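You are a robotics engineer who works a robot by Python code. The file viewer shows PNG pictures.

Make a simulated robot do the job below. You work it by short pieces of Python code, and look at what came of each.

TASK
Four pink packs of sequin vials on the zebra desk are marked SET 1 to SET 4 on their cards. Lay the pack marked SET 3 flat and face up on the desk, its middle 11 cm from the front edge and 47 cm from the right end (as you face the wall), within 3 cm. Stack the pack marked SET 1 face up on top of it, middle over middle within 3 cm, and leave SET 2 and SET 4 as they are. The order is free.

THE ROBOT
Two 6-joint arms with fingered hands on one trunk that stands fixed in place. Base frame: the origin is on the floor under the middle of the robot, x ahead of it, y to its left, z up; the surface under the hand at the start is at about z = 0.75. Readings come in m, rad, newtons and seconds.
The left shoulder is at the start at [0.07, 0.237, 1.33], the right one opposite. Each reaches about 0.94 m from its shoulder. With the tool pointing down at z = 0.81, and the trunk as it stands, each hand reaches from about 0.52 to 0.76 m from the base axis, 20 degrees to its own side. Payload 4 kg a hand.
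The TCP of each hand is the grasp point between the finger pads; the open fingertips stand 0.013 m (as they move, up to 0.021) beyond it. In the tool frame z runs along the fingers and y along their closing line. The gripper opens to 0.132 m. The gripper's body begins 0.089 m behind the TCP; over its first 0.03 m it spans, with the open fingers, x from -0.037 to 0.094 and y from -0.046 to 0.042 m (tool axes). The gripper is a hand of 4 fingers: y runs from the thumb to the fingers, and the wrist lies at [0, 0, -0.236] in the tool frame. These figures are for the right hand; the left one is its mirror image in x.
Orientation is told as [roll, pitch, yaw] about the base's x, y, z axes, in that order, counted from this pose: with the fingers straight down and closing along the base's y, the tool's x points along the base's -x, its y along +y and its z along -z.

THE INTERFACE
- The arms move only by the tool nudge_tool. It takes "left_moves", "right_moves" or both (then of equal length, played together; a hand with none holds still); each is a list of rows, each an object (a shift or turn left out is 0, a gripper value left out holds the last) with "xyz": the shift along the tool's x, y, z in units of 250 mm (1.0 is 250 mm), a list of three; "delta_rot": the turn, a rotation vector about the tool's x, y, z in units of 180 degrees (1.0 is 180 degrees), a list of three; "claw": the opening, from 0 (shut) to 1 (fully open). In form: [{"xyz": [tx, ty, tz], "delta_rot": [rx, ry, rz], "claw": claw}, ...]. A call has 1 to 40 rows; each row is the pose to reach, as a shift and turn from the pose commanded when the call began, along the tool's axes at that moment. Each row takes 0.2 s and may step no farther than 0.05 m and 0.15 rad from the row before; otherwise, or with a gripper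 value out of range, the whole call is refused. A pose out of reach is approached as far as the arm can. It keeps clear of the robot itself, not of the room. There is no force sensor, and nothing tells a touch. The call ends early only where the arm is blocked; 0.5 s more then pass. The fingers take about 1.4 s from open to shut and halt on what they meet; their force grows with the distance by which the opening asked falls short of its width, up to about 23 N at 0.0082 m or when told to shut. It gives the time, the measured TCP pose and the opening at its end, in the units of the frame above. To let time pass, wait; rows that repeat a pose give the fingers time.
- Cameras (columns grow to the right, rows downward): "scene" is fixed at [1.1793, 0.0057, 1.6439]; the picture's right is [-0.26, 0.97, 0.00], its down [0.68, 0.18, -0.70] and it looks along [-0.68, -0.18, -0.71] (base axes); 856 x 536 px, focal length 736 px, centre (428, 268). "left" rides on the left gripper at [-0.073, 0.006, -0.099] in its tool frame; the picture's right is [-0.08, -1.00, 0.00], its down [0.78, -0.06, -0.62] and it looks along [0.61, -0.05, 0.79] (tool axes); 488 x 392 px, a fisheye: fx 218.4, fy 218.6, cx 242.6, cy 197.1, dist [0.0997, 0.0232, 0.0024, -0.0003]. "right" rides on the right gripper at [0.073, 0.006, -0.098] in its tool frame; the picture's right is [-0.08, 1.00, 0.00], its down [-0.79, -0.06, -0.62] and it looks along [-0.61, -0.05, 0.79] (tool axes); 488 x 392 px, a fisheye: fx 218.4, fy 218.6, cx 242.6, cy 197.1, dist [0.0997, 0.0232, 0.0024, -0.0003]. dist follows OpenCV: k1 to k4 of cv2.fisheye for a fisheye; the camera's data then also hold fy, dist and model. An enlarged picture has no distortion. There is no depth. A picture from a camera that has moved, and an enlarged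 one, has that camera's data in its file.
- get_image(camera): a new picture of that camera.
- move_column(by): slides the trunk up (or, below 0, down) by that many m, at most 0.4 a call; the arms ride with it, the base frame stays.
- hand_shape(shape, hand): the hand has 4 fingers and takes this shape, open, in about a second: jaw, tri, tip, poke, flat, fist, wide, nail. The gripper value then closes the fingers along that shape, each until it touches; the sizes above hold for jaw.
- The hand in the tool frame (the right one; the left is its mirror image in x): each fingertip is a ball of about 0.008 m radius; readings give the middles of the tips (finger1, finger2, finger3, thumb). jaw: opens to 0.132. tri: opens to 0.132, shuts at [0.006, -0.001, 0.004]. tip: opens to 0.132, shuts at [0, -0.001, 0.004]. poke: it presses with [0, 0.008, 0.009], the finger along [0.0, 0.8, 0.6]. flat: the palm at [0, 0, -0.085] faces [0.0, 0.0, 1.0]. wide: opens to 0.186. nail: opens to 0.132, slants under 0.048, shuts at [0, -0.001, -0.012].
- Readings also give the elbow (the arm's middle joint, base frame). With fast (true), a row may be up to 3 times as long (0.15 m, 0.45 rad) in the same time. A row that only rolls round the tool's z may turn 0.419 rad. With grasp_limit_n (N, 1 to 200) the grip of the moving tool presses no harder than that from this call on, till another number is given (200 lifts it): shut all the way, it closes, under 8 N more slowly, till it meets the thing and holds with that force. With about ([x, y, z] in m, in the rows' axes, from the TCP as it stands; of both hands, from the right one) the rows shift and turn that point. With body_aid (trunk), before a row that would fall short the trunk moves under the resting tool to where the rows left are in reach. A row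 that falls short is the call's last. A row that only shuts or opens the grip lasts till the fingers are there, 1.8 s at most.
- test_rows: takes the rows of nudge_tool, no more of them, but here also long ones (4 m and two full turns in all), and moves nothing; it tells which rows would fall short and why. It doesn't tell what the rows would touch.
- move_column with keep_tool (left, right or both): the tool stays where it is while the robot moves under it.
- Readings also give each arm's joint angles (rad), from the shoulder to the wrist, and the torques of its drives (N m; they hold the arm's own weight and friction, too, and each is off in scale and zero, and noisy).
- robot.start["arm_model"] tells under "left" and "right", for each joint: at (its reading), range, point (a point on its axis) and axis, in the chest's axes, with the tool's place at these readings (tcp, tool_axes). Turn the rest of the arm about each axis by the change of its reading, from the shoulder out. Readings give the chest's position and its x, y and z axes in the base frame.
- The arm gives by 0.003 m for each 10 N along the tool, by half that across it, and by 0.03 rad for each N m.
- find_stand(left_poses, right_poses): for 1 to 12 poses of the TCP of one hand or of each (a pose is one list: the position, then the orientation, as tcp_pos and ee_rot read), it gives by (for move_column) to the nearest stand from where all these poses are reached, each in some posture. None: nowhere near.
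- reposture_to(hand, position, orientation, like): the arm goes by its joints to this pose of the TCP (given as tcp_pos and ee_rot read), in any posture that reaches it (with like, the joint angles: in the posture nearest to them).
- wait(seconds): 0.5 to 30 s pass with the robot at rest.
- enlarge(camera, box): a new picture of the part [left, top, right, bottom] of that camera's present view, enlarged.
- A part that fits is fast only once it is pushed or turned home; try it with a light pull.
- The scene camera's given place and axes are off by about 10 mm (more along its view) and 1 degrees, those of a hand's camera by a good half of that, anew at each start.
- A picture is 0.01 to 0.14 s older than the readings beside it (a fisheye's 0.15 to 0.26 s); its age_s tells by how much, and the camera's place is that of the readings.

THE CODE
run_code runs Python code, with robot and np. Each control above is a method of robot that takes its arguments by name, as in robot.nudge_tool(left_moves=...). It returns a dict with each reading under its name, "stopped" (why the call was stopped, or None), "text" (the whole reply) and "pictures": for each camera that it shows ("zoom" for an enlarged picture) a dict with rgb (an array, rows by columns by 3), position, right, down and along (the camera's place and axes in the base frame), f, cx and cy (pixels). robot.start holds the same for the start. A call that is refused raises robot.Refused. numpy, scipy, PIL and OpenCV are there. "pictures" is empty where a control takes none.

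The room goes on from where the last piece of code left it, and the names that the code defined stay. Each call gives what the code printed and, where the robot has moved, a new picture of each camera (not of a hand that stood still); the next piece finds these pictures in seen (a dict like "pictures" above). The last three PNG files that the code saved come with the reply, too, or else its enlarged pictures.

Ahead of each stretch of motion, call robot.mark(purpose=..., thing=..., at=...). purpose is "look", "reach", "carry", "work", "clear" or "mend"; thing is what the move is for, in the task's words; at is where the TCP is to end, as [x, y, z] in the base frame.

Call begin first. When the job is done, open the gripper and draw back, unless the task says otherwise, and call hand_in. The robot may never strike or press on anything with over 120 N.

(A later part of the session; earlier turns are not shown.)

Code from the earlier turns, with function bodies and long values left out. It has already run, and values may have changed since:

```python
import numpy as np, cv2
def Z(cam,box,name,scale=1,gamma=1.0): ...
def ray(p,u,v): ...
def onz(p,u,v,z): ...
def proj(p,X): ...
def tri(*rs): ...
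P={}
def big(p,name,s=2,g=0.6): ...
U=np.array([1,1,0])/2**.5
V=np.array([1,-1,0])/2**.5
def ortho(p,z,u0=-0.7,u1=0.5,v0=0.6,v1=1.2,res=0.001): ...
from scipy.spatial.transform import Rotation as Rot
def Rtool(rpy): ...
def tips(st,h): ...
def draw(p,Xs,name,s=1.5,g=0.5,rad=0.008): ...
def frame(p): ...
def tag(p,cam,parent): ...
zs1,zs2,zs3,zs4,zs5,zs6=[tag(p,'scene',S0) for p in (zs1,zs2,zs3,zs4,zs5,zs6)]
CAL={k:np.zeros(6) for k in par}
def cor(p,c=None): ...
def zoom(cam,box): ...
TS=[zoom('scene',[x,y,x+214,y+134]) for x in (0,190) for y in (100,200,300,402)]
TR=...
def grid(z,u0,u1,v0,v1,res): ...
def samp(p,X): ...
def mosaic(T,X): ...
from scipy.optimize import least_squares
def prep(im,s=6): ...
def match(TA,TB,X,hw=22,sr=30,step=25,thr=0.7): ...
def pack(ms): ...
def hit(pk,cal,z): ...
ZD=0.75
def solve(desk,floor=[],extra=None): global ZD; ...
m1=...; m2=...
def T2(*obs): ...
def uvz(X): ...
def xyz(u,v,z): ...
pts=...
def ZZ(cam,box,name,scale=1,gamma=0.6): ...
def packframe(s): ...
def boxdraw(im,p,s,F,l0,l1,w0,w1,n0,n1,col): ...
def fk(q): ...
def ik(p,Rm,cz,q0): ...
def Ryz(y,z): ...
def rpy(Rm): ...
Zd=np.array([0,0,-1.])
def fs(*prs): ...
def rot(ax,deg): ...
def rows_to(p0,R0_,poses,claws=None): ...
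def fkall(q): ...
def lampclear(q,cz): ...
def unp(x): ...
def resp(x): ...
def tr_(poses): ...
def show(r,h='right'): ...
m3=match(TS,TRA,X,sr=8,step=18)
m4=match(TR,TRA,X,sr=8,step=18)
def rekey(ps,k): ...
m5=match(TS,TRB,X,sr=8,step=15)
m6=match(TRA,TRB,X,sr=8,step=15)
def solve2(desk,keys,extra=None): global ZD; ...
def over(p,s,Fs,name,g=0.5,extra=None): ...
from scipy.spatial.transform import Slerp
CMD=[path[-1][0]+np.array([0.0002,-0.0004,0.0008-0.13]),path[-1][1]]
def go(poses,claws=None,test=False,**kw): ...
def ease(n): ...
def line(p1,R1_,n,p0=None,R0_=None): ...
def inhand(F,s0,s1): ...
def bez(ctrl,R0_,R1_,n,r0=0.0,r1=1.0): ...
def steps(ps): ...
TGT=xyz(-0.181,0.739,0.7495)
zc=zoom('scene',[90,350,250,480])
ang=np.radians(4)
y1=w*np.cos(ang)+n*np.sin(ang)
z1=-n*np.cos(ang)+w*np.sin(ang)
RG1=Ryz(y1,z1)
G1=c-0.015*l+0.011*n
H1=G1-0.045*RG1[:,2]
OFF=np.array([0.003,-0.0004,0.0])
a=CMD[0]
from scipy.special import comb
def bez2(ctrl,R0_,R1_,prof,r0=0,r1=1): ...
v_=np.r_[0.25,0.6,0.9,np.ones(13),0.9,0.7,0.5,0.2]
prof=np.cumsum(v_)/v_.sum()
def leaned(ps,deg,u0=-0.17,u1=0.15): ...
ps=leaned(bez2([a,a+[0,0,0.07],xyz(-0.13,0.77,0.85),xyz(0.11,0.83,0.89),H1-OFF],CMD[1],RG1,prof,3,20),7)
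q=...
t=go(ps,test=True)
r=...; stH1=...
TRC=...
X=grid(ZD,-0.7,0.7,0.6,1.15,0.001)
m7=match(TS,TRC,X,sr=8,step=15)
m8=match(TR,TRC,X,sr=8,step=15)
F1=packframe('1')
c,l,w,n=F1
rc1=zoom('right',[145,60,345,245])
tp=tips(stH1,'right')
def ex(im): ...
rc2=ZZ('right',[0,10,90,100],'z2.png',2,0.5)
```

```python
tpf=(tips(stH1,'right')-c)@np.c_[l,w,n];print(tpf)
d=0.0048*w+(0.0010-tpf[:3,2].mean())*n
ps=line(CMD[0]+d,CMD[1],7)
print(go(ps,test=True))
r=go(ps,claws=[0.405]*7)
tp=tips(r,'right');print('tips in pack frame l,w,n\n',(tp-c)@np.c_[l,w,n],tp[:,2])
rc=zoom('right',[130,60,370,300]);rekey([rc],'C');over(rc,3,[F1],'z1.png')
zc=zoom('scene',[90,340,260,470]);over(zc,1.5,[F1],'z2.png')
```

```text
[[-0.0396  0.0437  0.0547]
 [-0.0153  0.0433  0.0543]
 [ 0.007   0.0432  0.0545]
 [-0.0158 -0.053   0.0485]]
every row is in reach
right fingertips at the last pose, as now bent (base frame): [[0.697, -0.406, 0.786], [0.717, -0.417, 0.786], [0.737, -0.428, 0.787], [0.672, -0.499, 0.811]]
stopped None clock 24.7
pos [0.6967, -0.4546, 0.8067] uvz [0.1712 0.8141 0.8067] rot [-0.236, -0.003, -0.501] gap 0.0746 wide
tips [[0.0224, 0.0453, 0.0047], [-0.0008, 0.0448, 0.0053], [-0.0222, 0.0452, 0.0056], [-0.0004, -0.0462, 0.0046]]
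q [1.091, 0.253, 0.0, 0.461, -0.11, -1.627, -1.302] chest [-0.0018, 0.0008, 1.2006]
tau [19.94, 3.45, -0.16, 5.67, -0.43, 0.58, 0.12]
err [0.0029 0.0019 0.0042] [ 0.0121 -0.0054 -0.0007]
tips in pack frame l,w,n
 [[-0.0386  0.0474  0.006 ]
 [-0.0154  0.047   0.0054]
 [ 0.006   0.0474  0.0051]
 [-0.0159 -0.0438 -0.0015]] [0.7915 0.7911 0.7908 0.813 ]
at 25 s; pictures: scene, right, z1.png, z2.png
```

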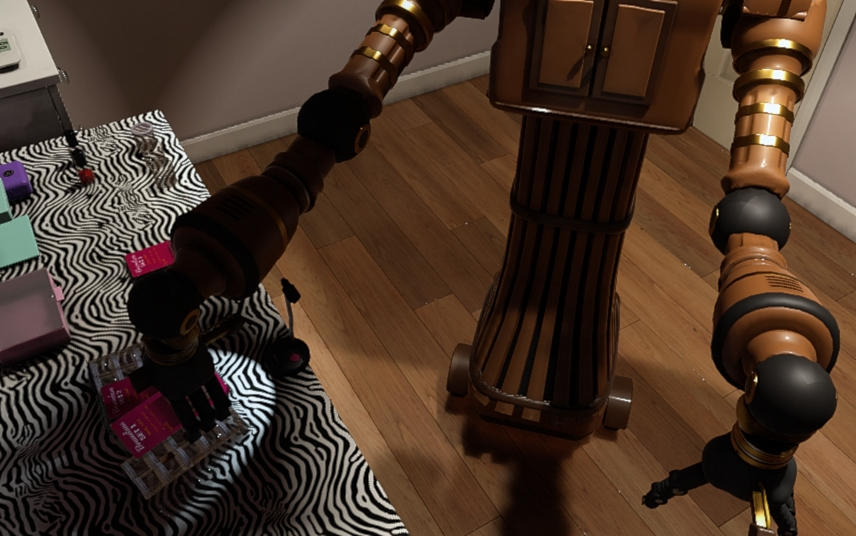

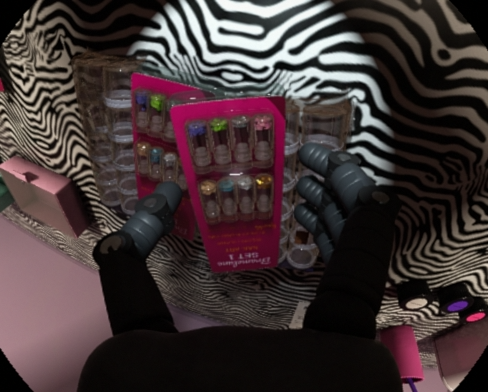

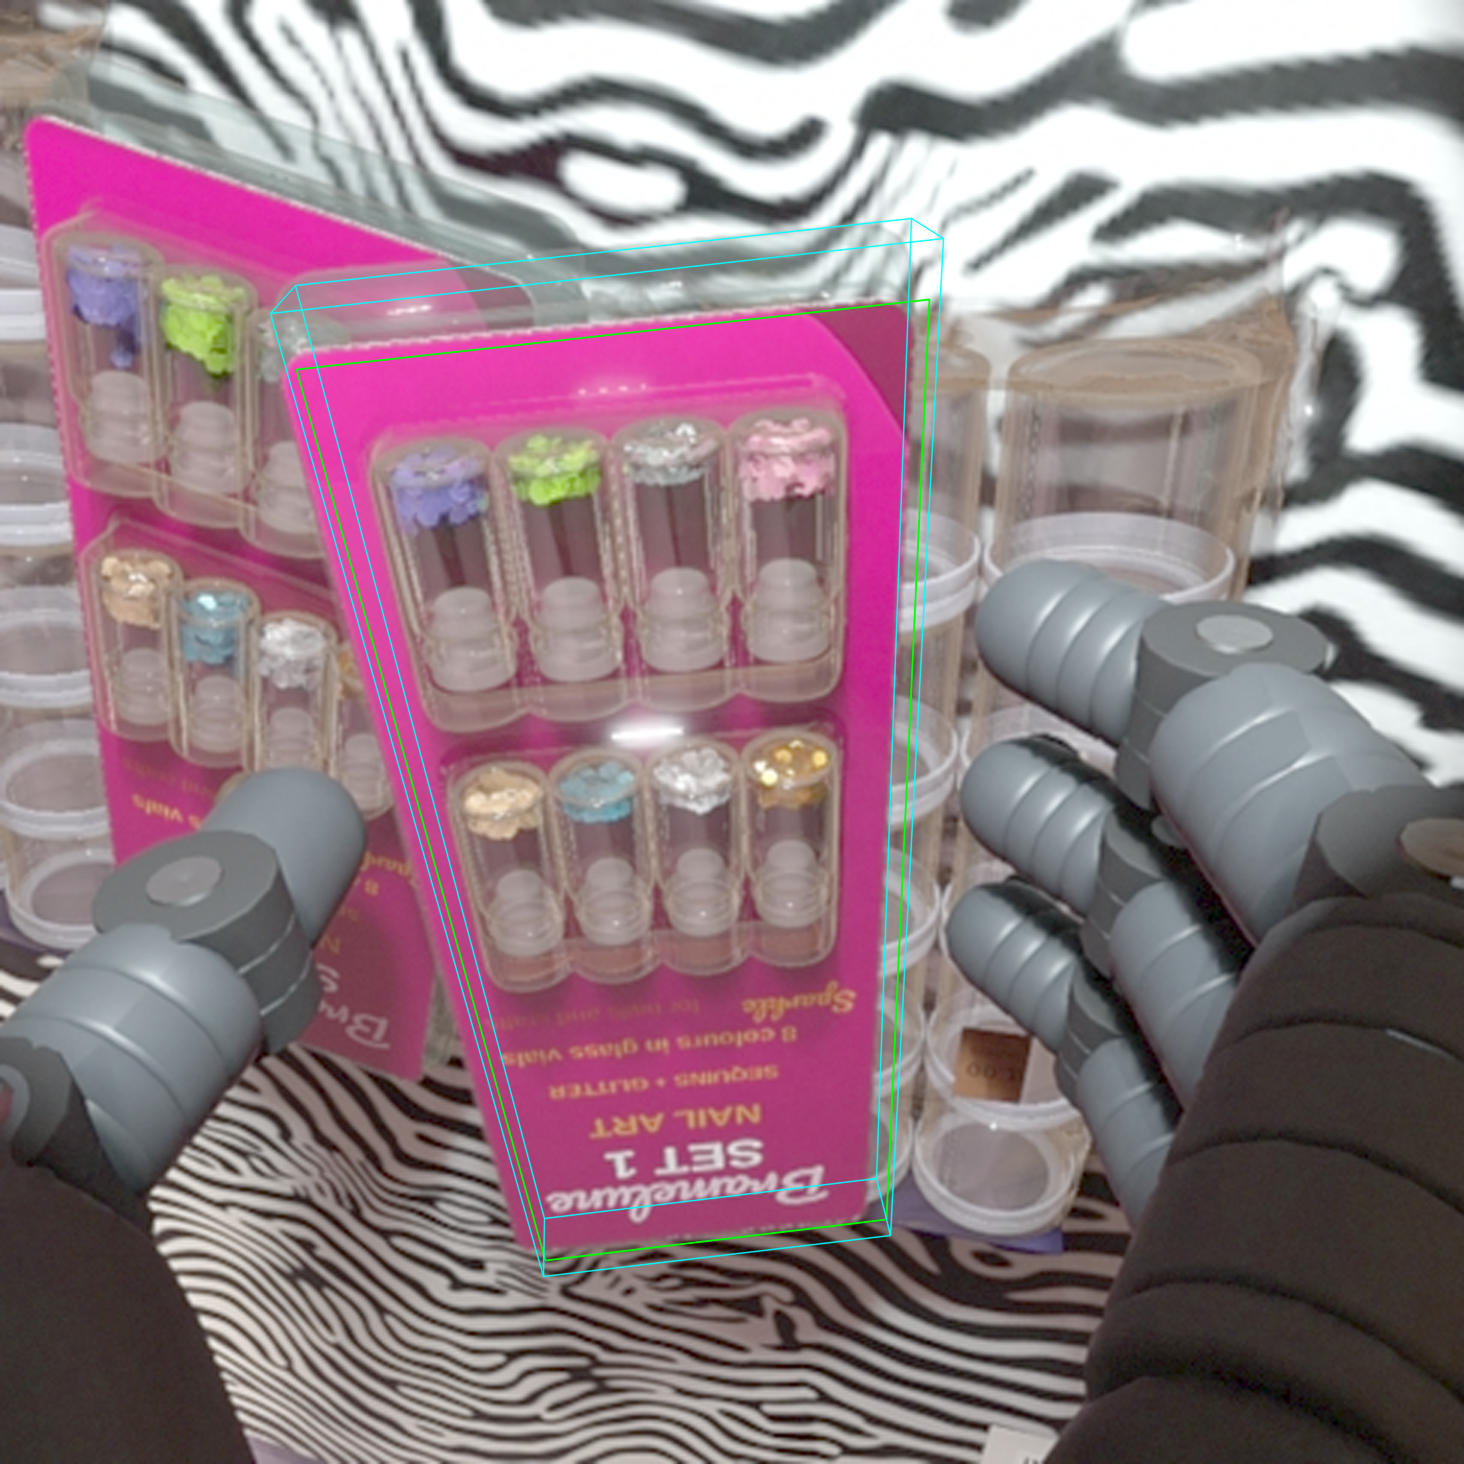

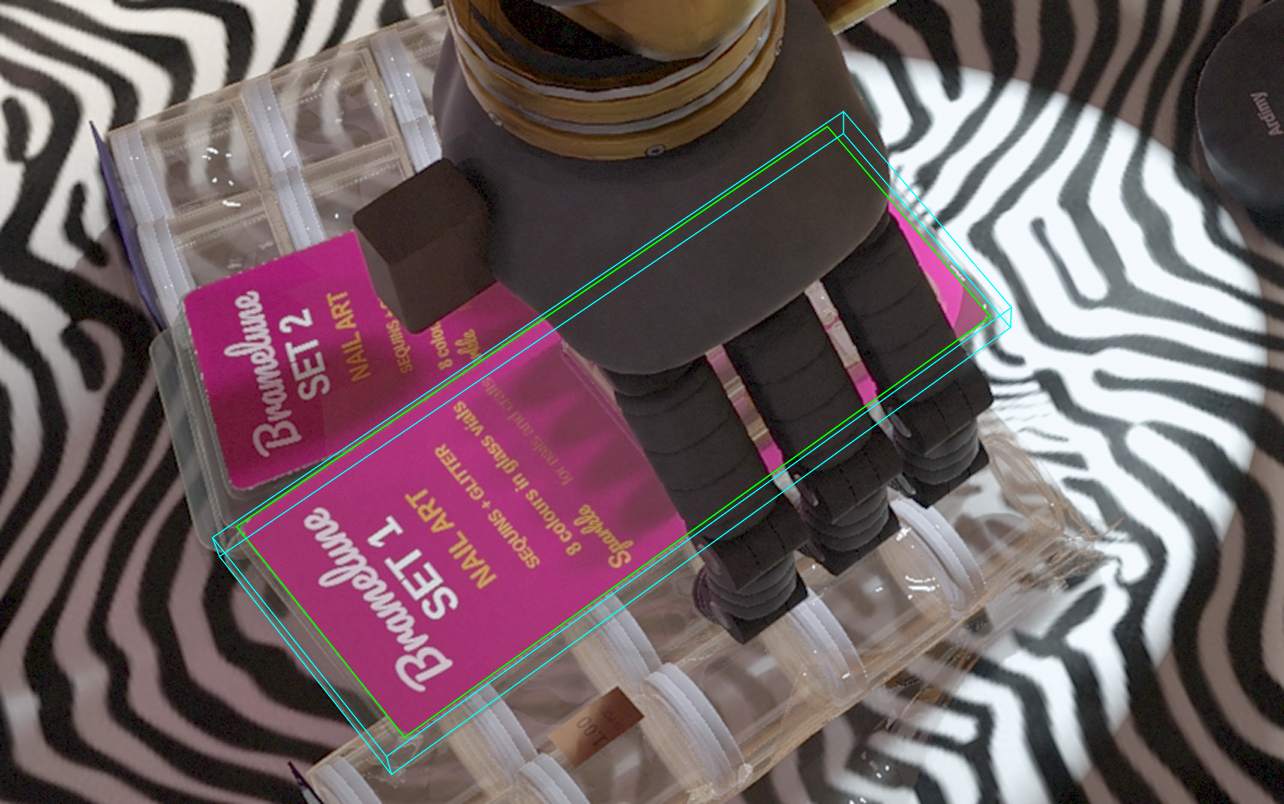

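```python
stD=r
CAL['D']=CAL['C'].copy()
TRD=[zoom('right',[x,y,x+130,y+130]) for (x,y) in [(10,40),(110,0),(220,0),(310,10),(350,90),(150,200),(220,200),(40,110)]];rekey(TRD,'D')
X=grid(ZD,-0.7,0.7,0.6,1.15,0.001)
m9=match(TS,TRD,X,sr=8,step=12);m10=match(TRC,TRD,X,sr=8,step=12)
print(len(m9),np.median([m[4][2:4] for m in m9],0),len(m10))
solve2([m1,m2,m3,m4,m5,m6,m7,m8,m9,m10],['right','A','B','C','D'])
rekey([rc],'D');over(rc,3,[F1],'z1.png')
pc_=cor(rc)
# finger ball centres from their outlines, using the known lateral spacing
for nm,(u_,v_,rp) in {'f1':(1050,635,74),'f2':(1026,805,66),'f3':(1005,937,59),'th':(290,843,75)}.items():
    o,dd=ray(pc_,u_/3,v_/3)
    i={'f1':0,'f2':1,'f3':2,'th':3}[nm];Xt=tips(stD,'right')[i]
    Xr=o+dd*((Xt-o)@dd)
    print(nm,'reading',(Xt-c)@np.c_[l,w,n],'on ray',(Xr-c)@np.c_[l,w,n],'radius',rp/3/rc['f']*((Xr-o)@pc_['along']))
# jar lids of the bag under SET 1
print(T2((zs2,935,428,1.5),(rc1,1040,540,3))[0])
```

```text
251 [1.5679 3.2717] 493
scene [0.0066 0.0053 0.005  0.0083 0.0067 0.0017]
left [-0.0011  0.0023 -0.0004 -0.0057  0.013   0.0038]
mount [ 0.0031 -0.0019 -0.0144  0.0053  0.     -0.0091]
right [ 0.0032 -0.0019 -0.0133  0.0057  0.0003 -0.0122]
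A [ 0.0022 -0.0019 -0.014   0.0059  0.0023 -0.0132]
B [ 0.0032 -0.0011 -0.0141  0.0033  0.0009 -0.0124]
C [ 0.0018 -0.0022 -0.0148  0.0046 -0.0068  0.0037]
D [ 0.0038 -0.0012 -0.0151  0.0053  0.0004 -0.0118]
ZD 0.748711242891411 0.0005958033706305893 cost 116.64696749200627
desk scene right 181 [0.0002 0.0004]
desk scene left 233 [0.0003 0.0008]
desk scene A 463 [0.0002 0.0005]
desk right A 348 [0.0002 0.0006]
desk scene B 396 [0.0002 0.0006]
desk A B 431 [0.0002 0.0006]
desk scene C 232 [0.0003 0.0008]
desk right C 316 [0.0003 0.0007]
desk scene D 251 [0.0003 0.0007]
desk C D 493 [0.0003 0.001 ]
tips [0.2 0.4 2.5 0.8 0.8 1.2 0.4 0.9 1.  1.  0.9 0.9 0.7 1.3 2.5 2.2 1.5 2. ]
f1 reading [-0.0386  0.0474  0.006 ] on ray [-0.0394  0.0463  0.0052] radius 0.008163709290987944
f2 reading [-0.0154  0.047   0.0054] on ray [-0.016   0.0466  0.0048] radius 0.008136937458132492
f3 reading [0.006  0.0474 0.0051] on ray [0.006  0.0464 0.0047] radius 0.007981945646590768
th reading [-0.0159 -0.0438 -0.0015] on ray [-0.0168 -0.0451 -0.0016] radius 0.009437227952664782
[ 0.6932 -0.4139  0.7701]
at 25 s; pictures: z1.png
```

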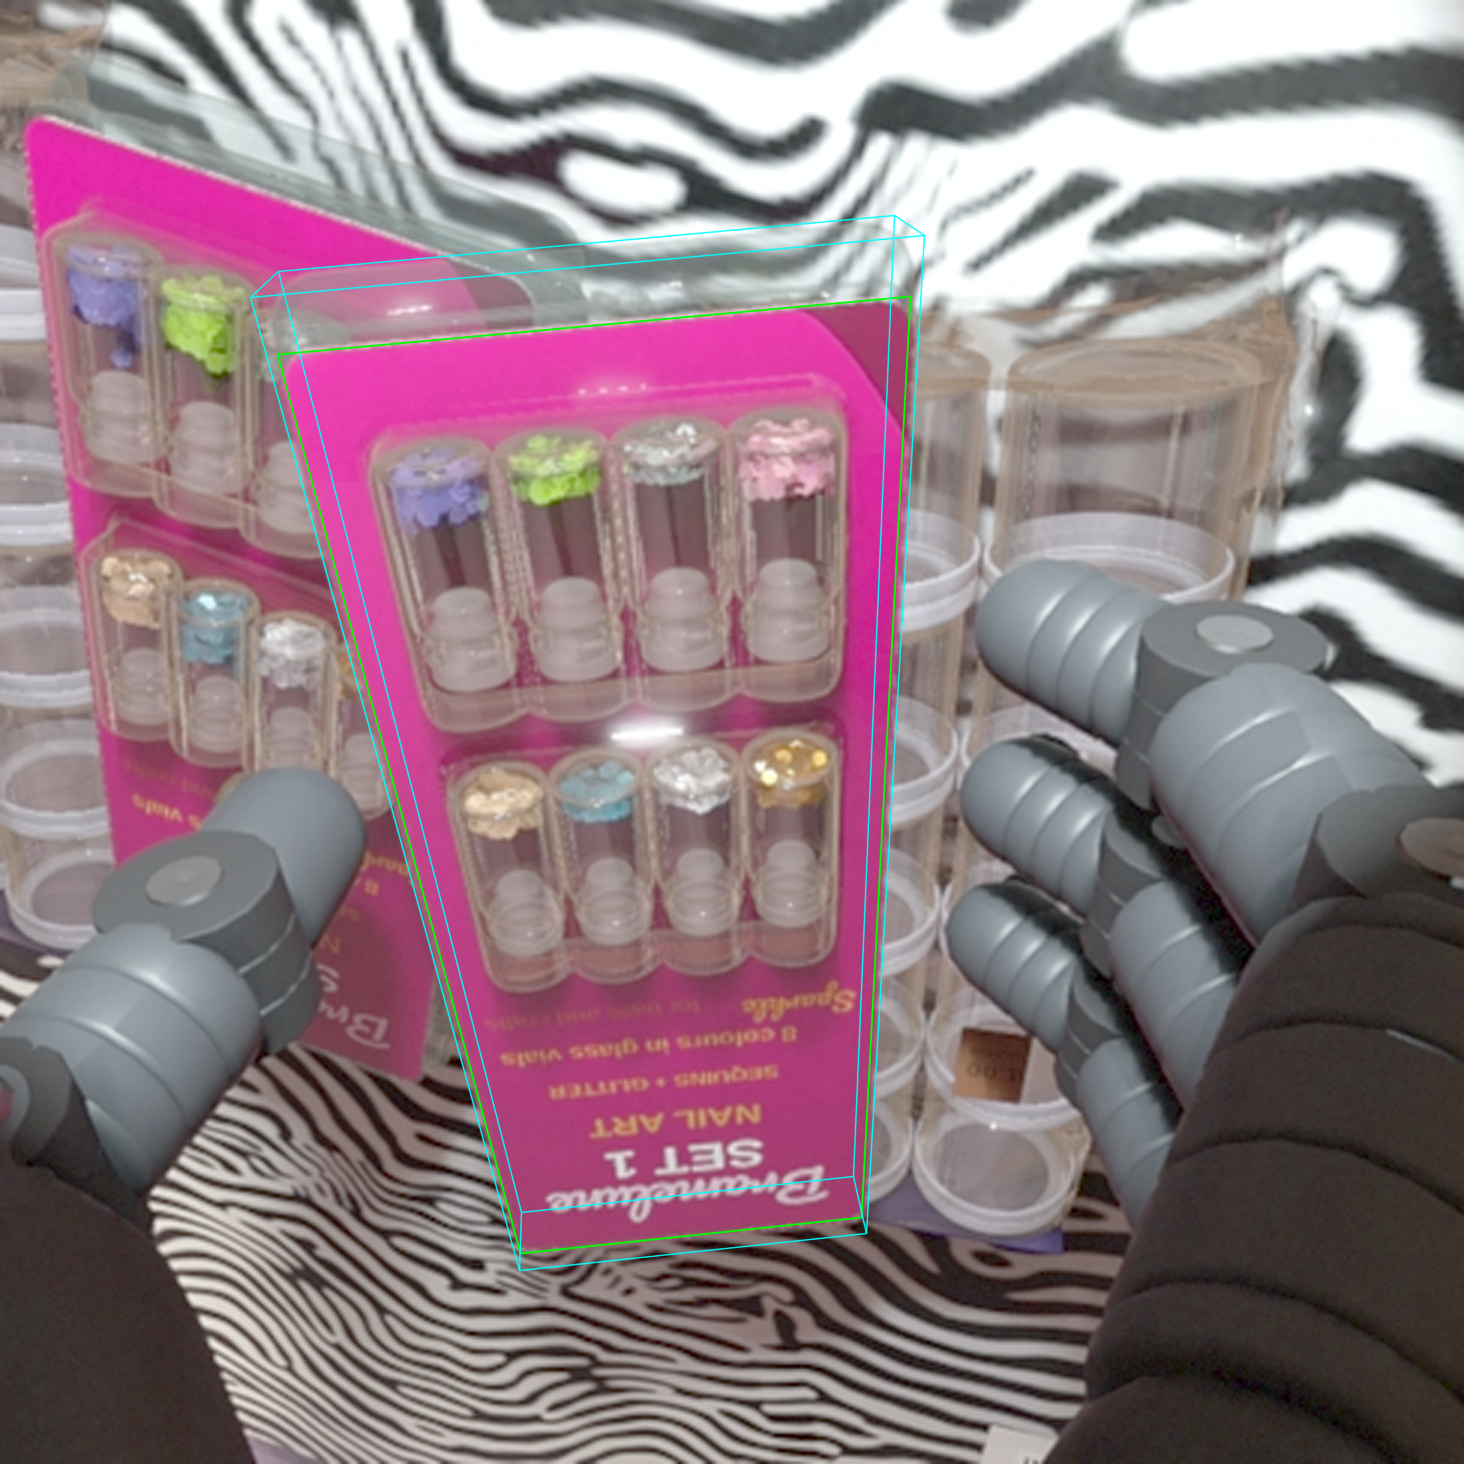

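```python
wh=w*[1,1,0];wh/=np.linalg.norm(wh)
r=go([(CMD[0]-0.002*wh,CMD[1]),(CMD[0]-0.002*wh,CMD[1])],claws=[0.37,0.0],grasp_limit_n=10)
tp=tips(r,'right');print('tips in pack frame l,w,n\n',(tp-c)@np.c_[l,w,n],tp[:,2])
rc=zoom('right',[130,60,370,300]);rekey([rc],'D');over(rc,3,[F1],'z1.png')
zc=zoom('scene',[90,340,260,470]);over(zc,1.5,[F1],'z2.png')
stG1=r
```

```text
stopped None clock 25.9
pos [0.6952, -0.4562, 0.8054] uvz [0.169  0.8142 0.8054] rot [-0.238, -0.003, -0.502] gap 0.0578 wide
tips [[0.0231, 0.0374, 0.0054], [0.0004, 0.0374, 0.0052], [-0.0232, 0.0364, 0.0047], [0.0001, -0.0382, 0.0023]]
q [1.08, 0.255, 0.0, 0.478, -0.112, -1.632, -1.302] chest [-0.001, 0.0013, 1.2008]
tau [20.21, 3.28, -0.17, 6.19, -0.71, -0.23, 0.04]
err [0.0023 0.0021 0.0029] [ 0.0103 -0.0045 -0.0017]
tips in pack frame l,w,n
 [[-0.0399  0.038   0.0027]
 [-0.0172  0.038   0.0029]
 [ 0.0064  0.0369  0.0033]
 [-0.017  -0.0376 -0.0003]] [0.7913 0.7915 0.7923 0.8122]
at 26 s; pictures: scene, right, z1.png, z2.png
```

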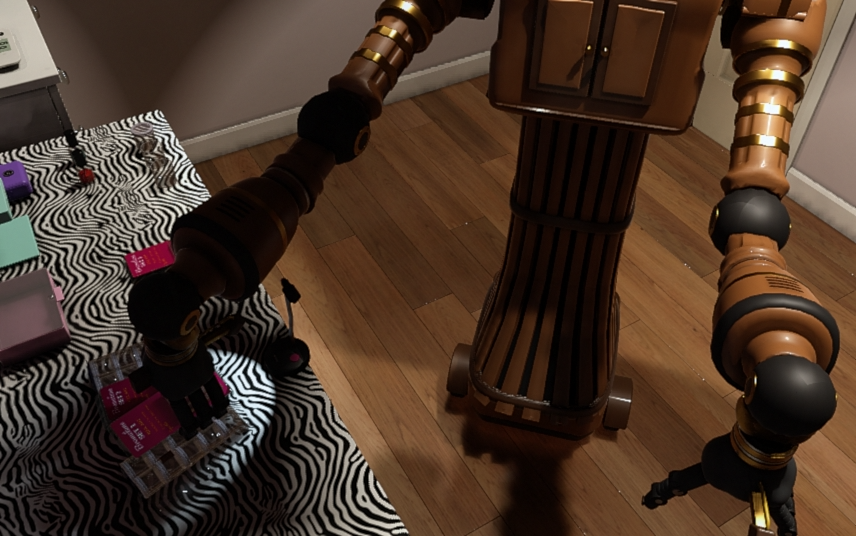

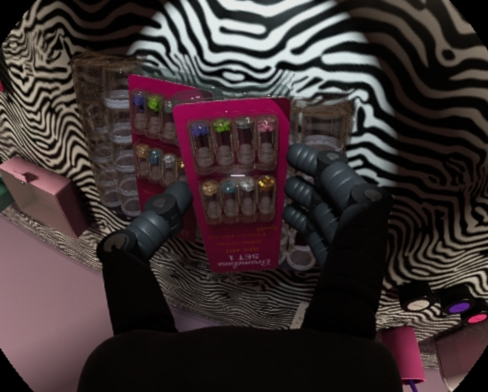

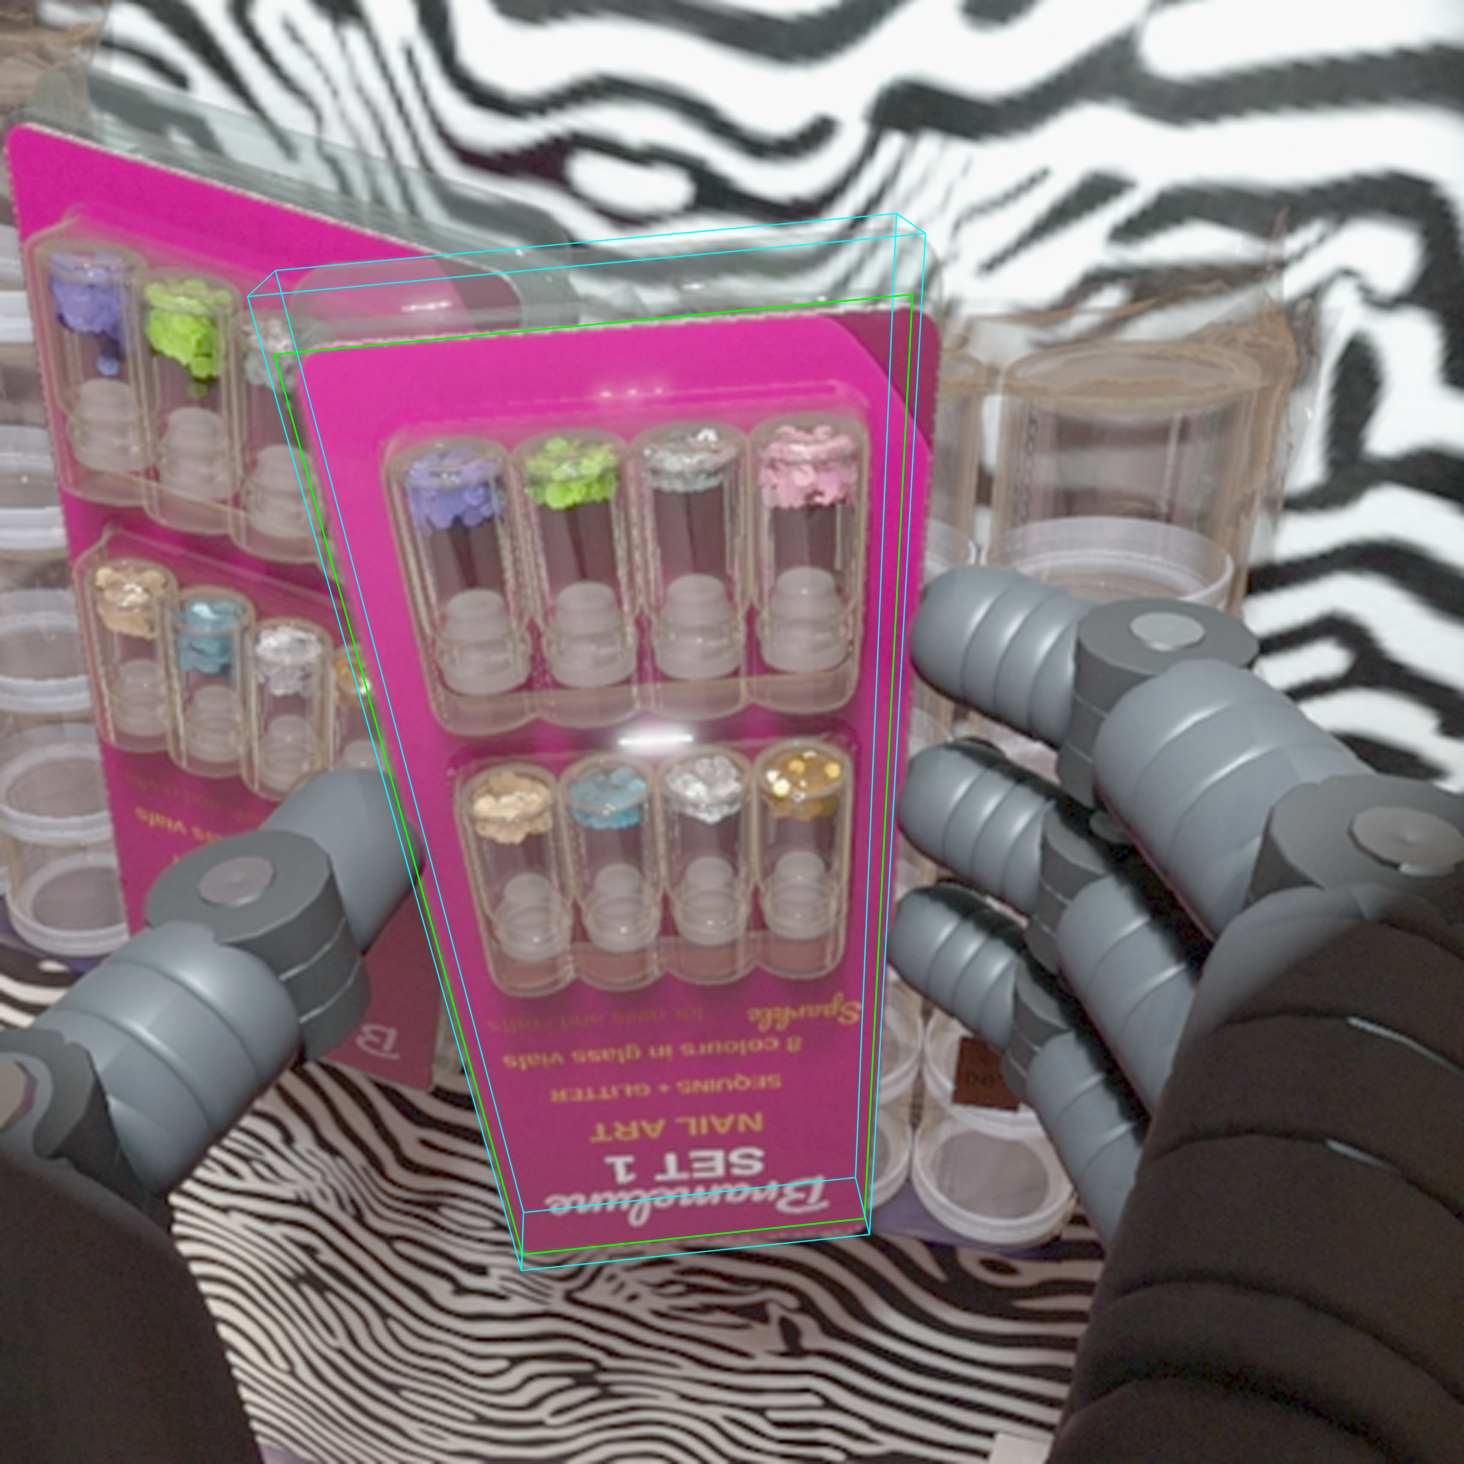

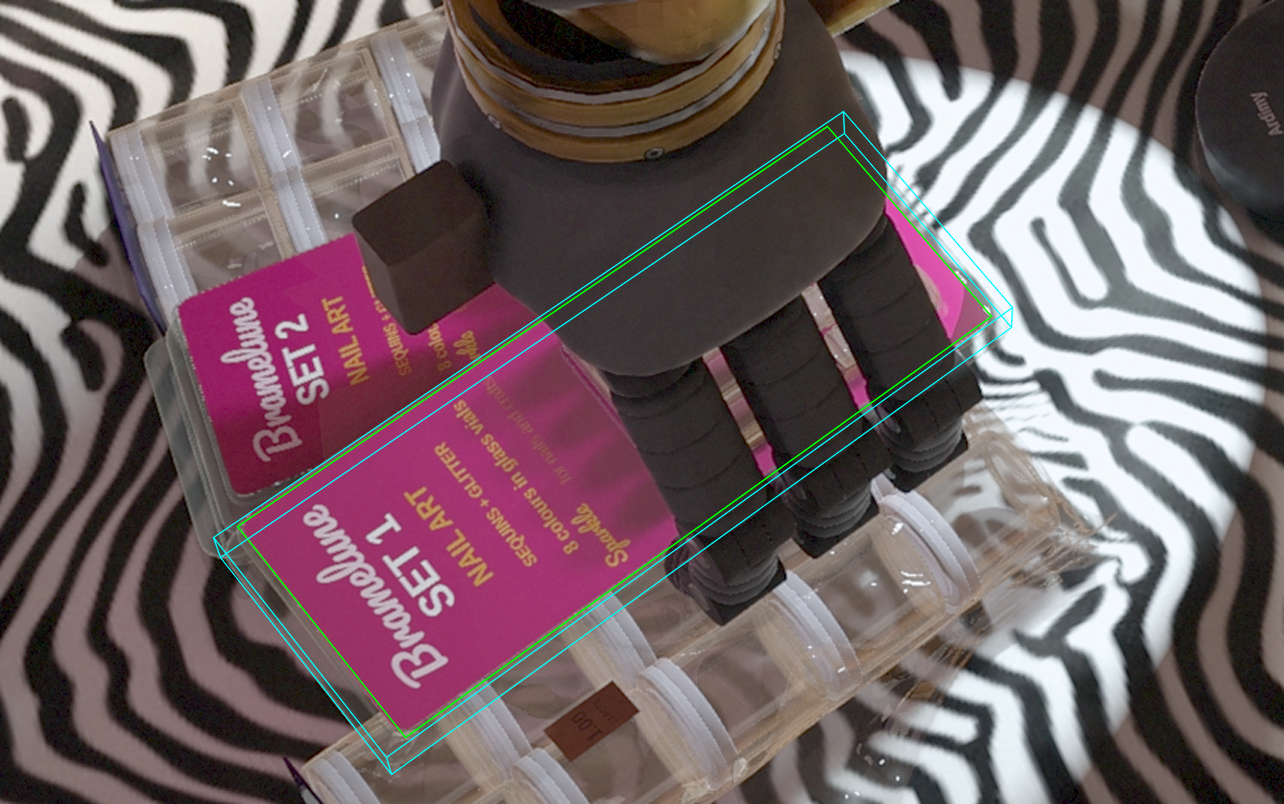

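```python
robot.mark(purpose='carry',thing='pack marked SET 1',at=[float(TGT[0]-0.013),float(TGT[1]+0.013),0.79])
r=go(line(CMD[0]+[0,0,0.033],CMD[1],6))
Fh=inhand(F1,stG1,r)
rc=zoom('right',[130,60,370,300]);rekey([rc],'D');over(rc,3,[Fh],'z1.png')
zc=zoom('scene',[85,325,255,465]);over(zc,1.5,[Fh],'z2.png')
stL1=r
```

```text
stopped None clock 27.4
pos [0.6947, -0.4581, 0.8336] uvz [0.1673 0.8152 0.8336] rot [-0.248, -0.002, -0.5] gap 0.0576 wide
tips [[0.0231, 0.0374, 0.0054], [0.0004, 0.0374, 0.0052], [-0.023, 0.037, 0.005], [0.0001, -0.0382, 0.0023]]
q [1.059, 0.262, 0.0, 0.606, -0.113, -1.742, -1.319] chest [-0.0, 0.0002, 1.2008]
tau [25.41, 3.46, -0.14, 8.27, -0.46, -0.21, 0.06]
err [ 0.0018  0.0002 -0.0019] [0.002  0.0012 0.0003]
at 27 s; pictures: scene, right, z1.png, z2.png
```

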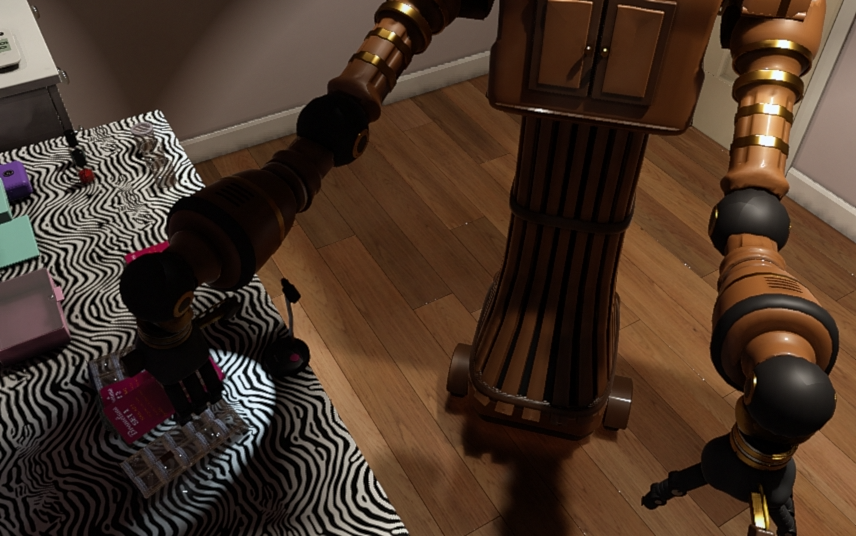

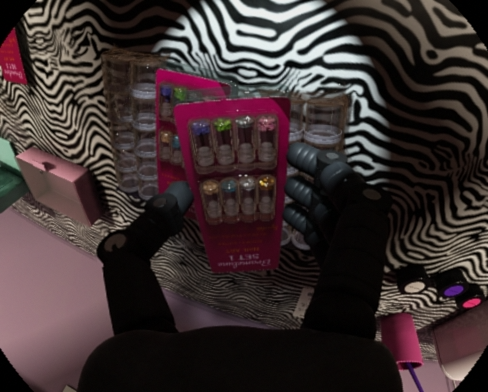

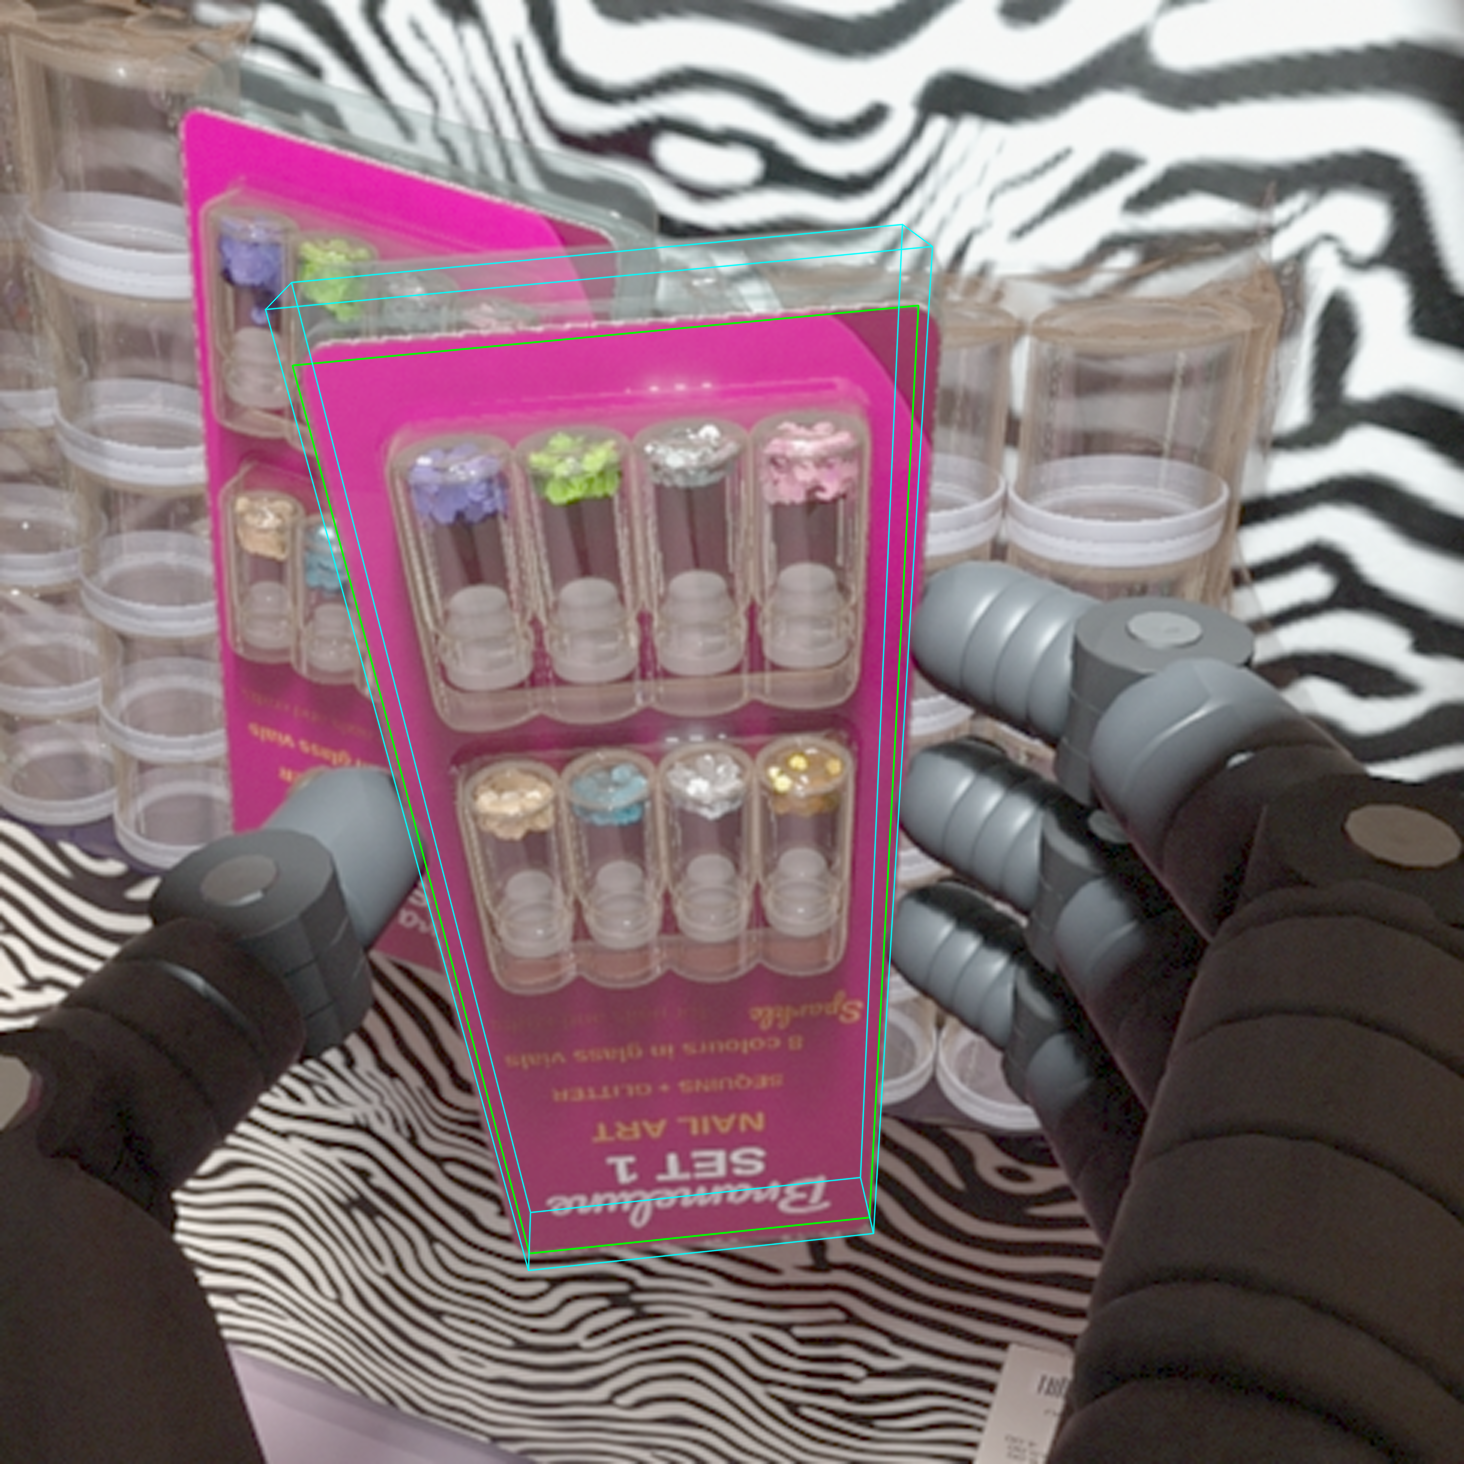

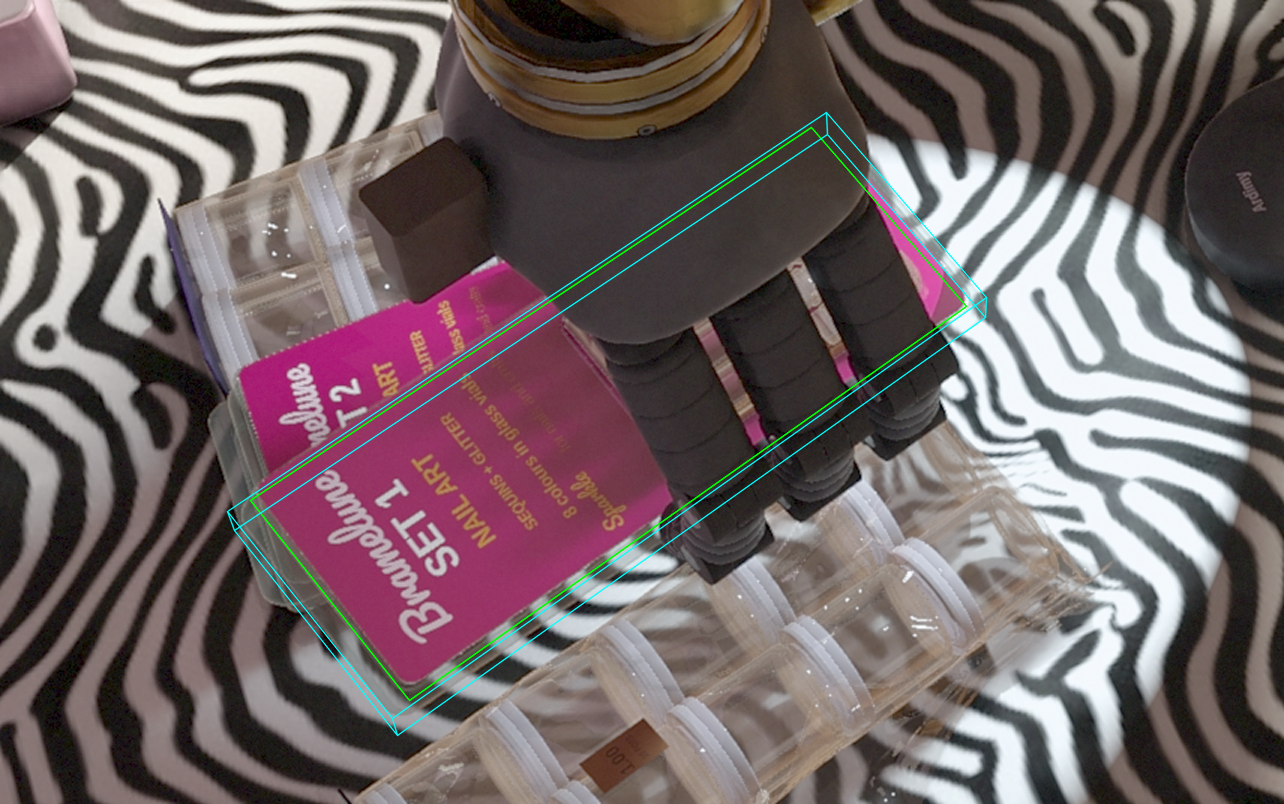

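```python
def fitpack(F0,obs):
    c0,l0,w0,n0=F0;M0=np.c_[l0,w0,n0]
    def mk(x):
        M=Rot.from_rotvec(x[3:]).as_matrix()@M0;return (c0+x[:3],M[:,0],M[:,1],M[:,2])
    def res(x):
        F=mk(x);r_=[x[:3]/0.02,x[3:]/0.3]
        for p,u,v,s,a,b in obs:
            o,d=ray(cor(p),u/s,v/s);r_.append(np.cross(F[0]+a*0.0741*F[1]+b*0.0301*F[2]-o,d)/0.0005)
        return np.concatenate(r_)
    s=least_squares(res,np.zeros(6),x_scale=0.01);print('shift',s.x,'rms',np.sqrt(np.mean(s.fun[6:]**2))*0.5,'mm');return mk(s.x)
CAL['E']=CAL['D'].copy()
TRE=[zoom('right',[x,y,x+130,y+130]) for (x,y) in [(10,40),(110,0),(220,0),(310,10),(350,90),(150,200),(220,200),(40,110)]];rekey(TRE,'E')
m11=match(TS,TRE,X,sr=8,step=12);m12=match(TRD,TRE,X,sr=8,step=12)
solve2([m1,m2,m3,m4,m5,m6,m9,m11,m12],['right','A','B','D','E'])
rekey([rc],'E')
FH=fitpack(Fh,[(rc,303,341,3,-1,-1),(rc,942,303,3,-1,1),(rc,522,1256,3,1,-1),(rc,872,1221,3,1,1),(zc,246,487,1.5,1,-1),(zc,409,690,1.5,1,1),(zc,967,296,1.5,-1,1)])
over(rc,3,[FH],'z1.png');over(zc,1.5,[FH],'z2.png')
Rm=Rtool(stL1['right_ee_rot']);pm=np.array(stL1['right_tcp_pos'])
cH=Rm.T@(FH[0]-pm);MH=Rm.T@np.c_[FH[1],FH[2],FH[3]];print('in hand',cH,'\n',MH)
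print('tips in pack',(tips(stL1,'right')-FH[0])@np.c_[FH[1],FH[2],FH[3]])
F3p=(xyz(-0.1798,0.7395,ZD+0.012),V,U,-Zd)
z3=zoom('scene',[105,215,235,300]);over(z3,1.5,[F3p],'z3.png')
```

```text
scene [0.0062 0.0052 0.0051 0.0082 0.0069 0.002 ]
left [-0.0009  0.0023 -0.0006 -0.0056  0.0128  0.0041]
mount [ 0.0032 -0.0018 -0.0142  0.0054  0.0012 -0.012 ]
right [ 0.0032 -0.0017 -0.0134  0.0058  0.0002 -0.0119]
A [ 0.0022 -0.0018 -0.014   0.0059  0.002  -0.0129]
B [ 0.0032 -0.0009 -0.0142  0.0032  0.0007 -0.0121]
D [ 0.0036 -0.0011 -0.0152  0.0053  0.0001 -0.0116]
E [ 0.0028 -0.0027 -0.0136  0.0056  0.0012 -0.0128]
ZD 0.7489579468211112 0.0005978372899606439 cost 83.9714339499521
desk scene right 181 [0.0002 0.0004]
desk scene left 233 [0.0003 0.0008]
desk scene A 463 [0.0002 0.0005]
desk right A 348 [0.0002 0.0006]
desk scene B 396 [0.0002 0.0006]
desk A B 431 [0.0002 0.0006]
desk scene D 251 [0.0003 0.0007]
desk scene E 302 [0.0003 0.0005]
desk D E 571 [0.0003 0.0019]
tips [0.3 0.4 2.6 0.8 0.5 1.  0.4 0.9 0.9 0.7 0.7 0.9 0.6 1.1 2.3 2.  1.3 2.6]
shift [-0.0018  0.0001  0.0008  0.0193 -0.0029 -0.0168] rms 0.819751465577665 mm
in hand [-0.0152 -0.0016  0.0044] 
 [[-0.9999 -0.012  -0.0099]
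 [-0.0126  0.998   0.0627]
 [ 0.0091  0.0628 -0.998 ]]
tips in pack [[-0.0388  0.0386  0.0011]
 [-0.0161  0.0388  0.0015]
 [ 0.0073  0.0387  0.0019]
 [-0.0149 -0.0368 -0.0003]]
at 27 s; pictures: z1.png, z2.png, z3.png
```

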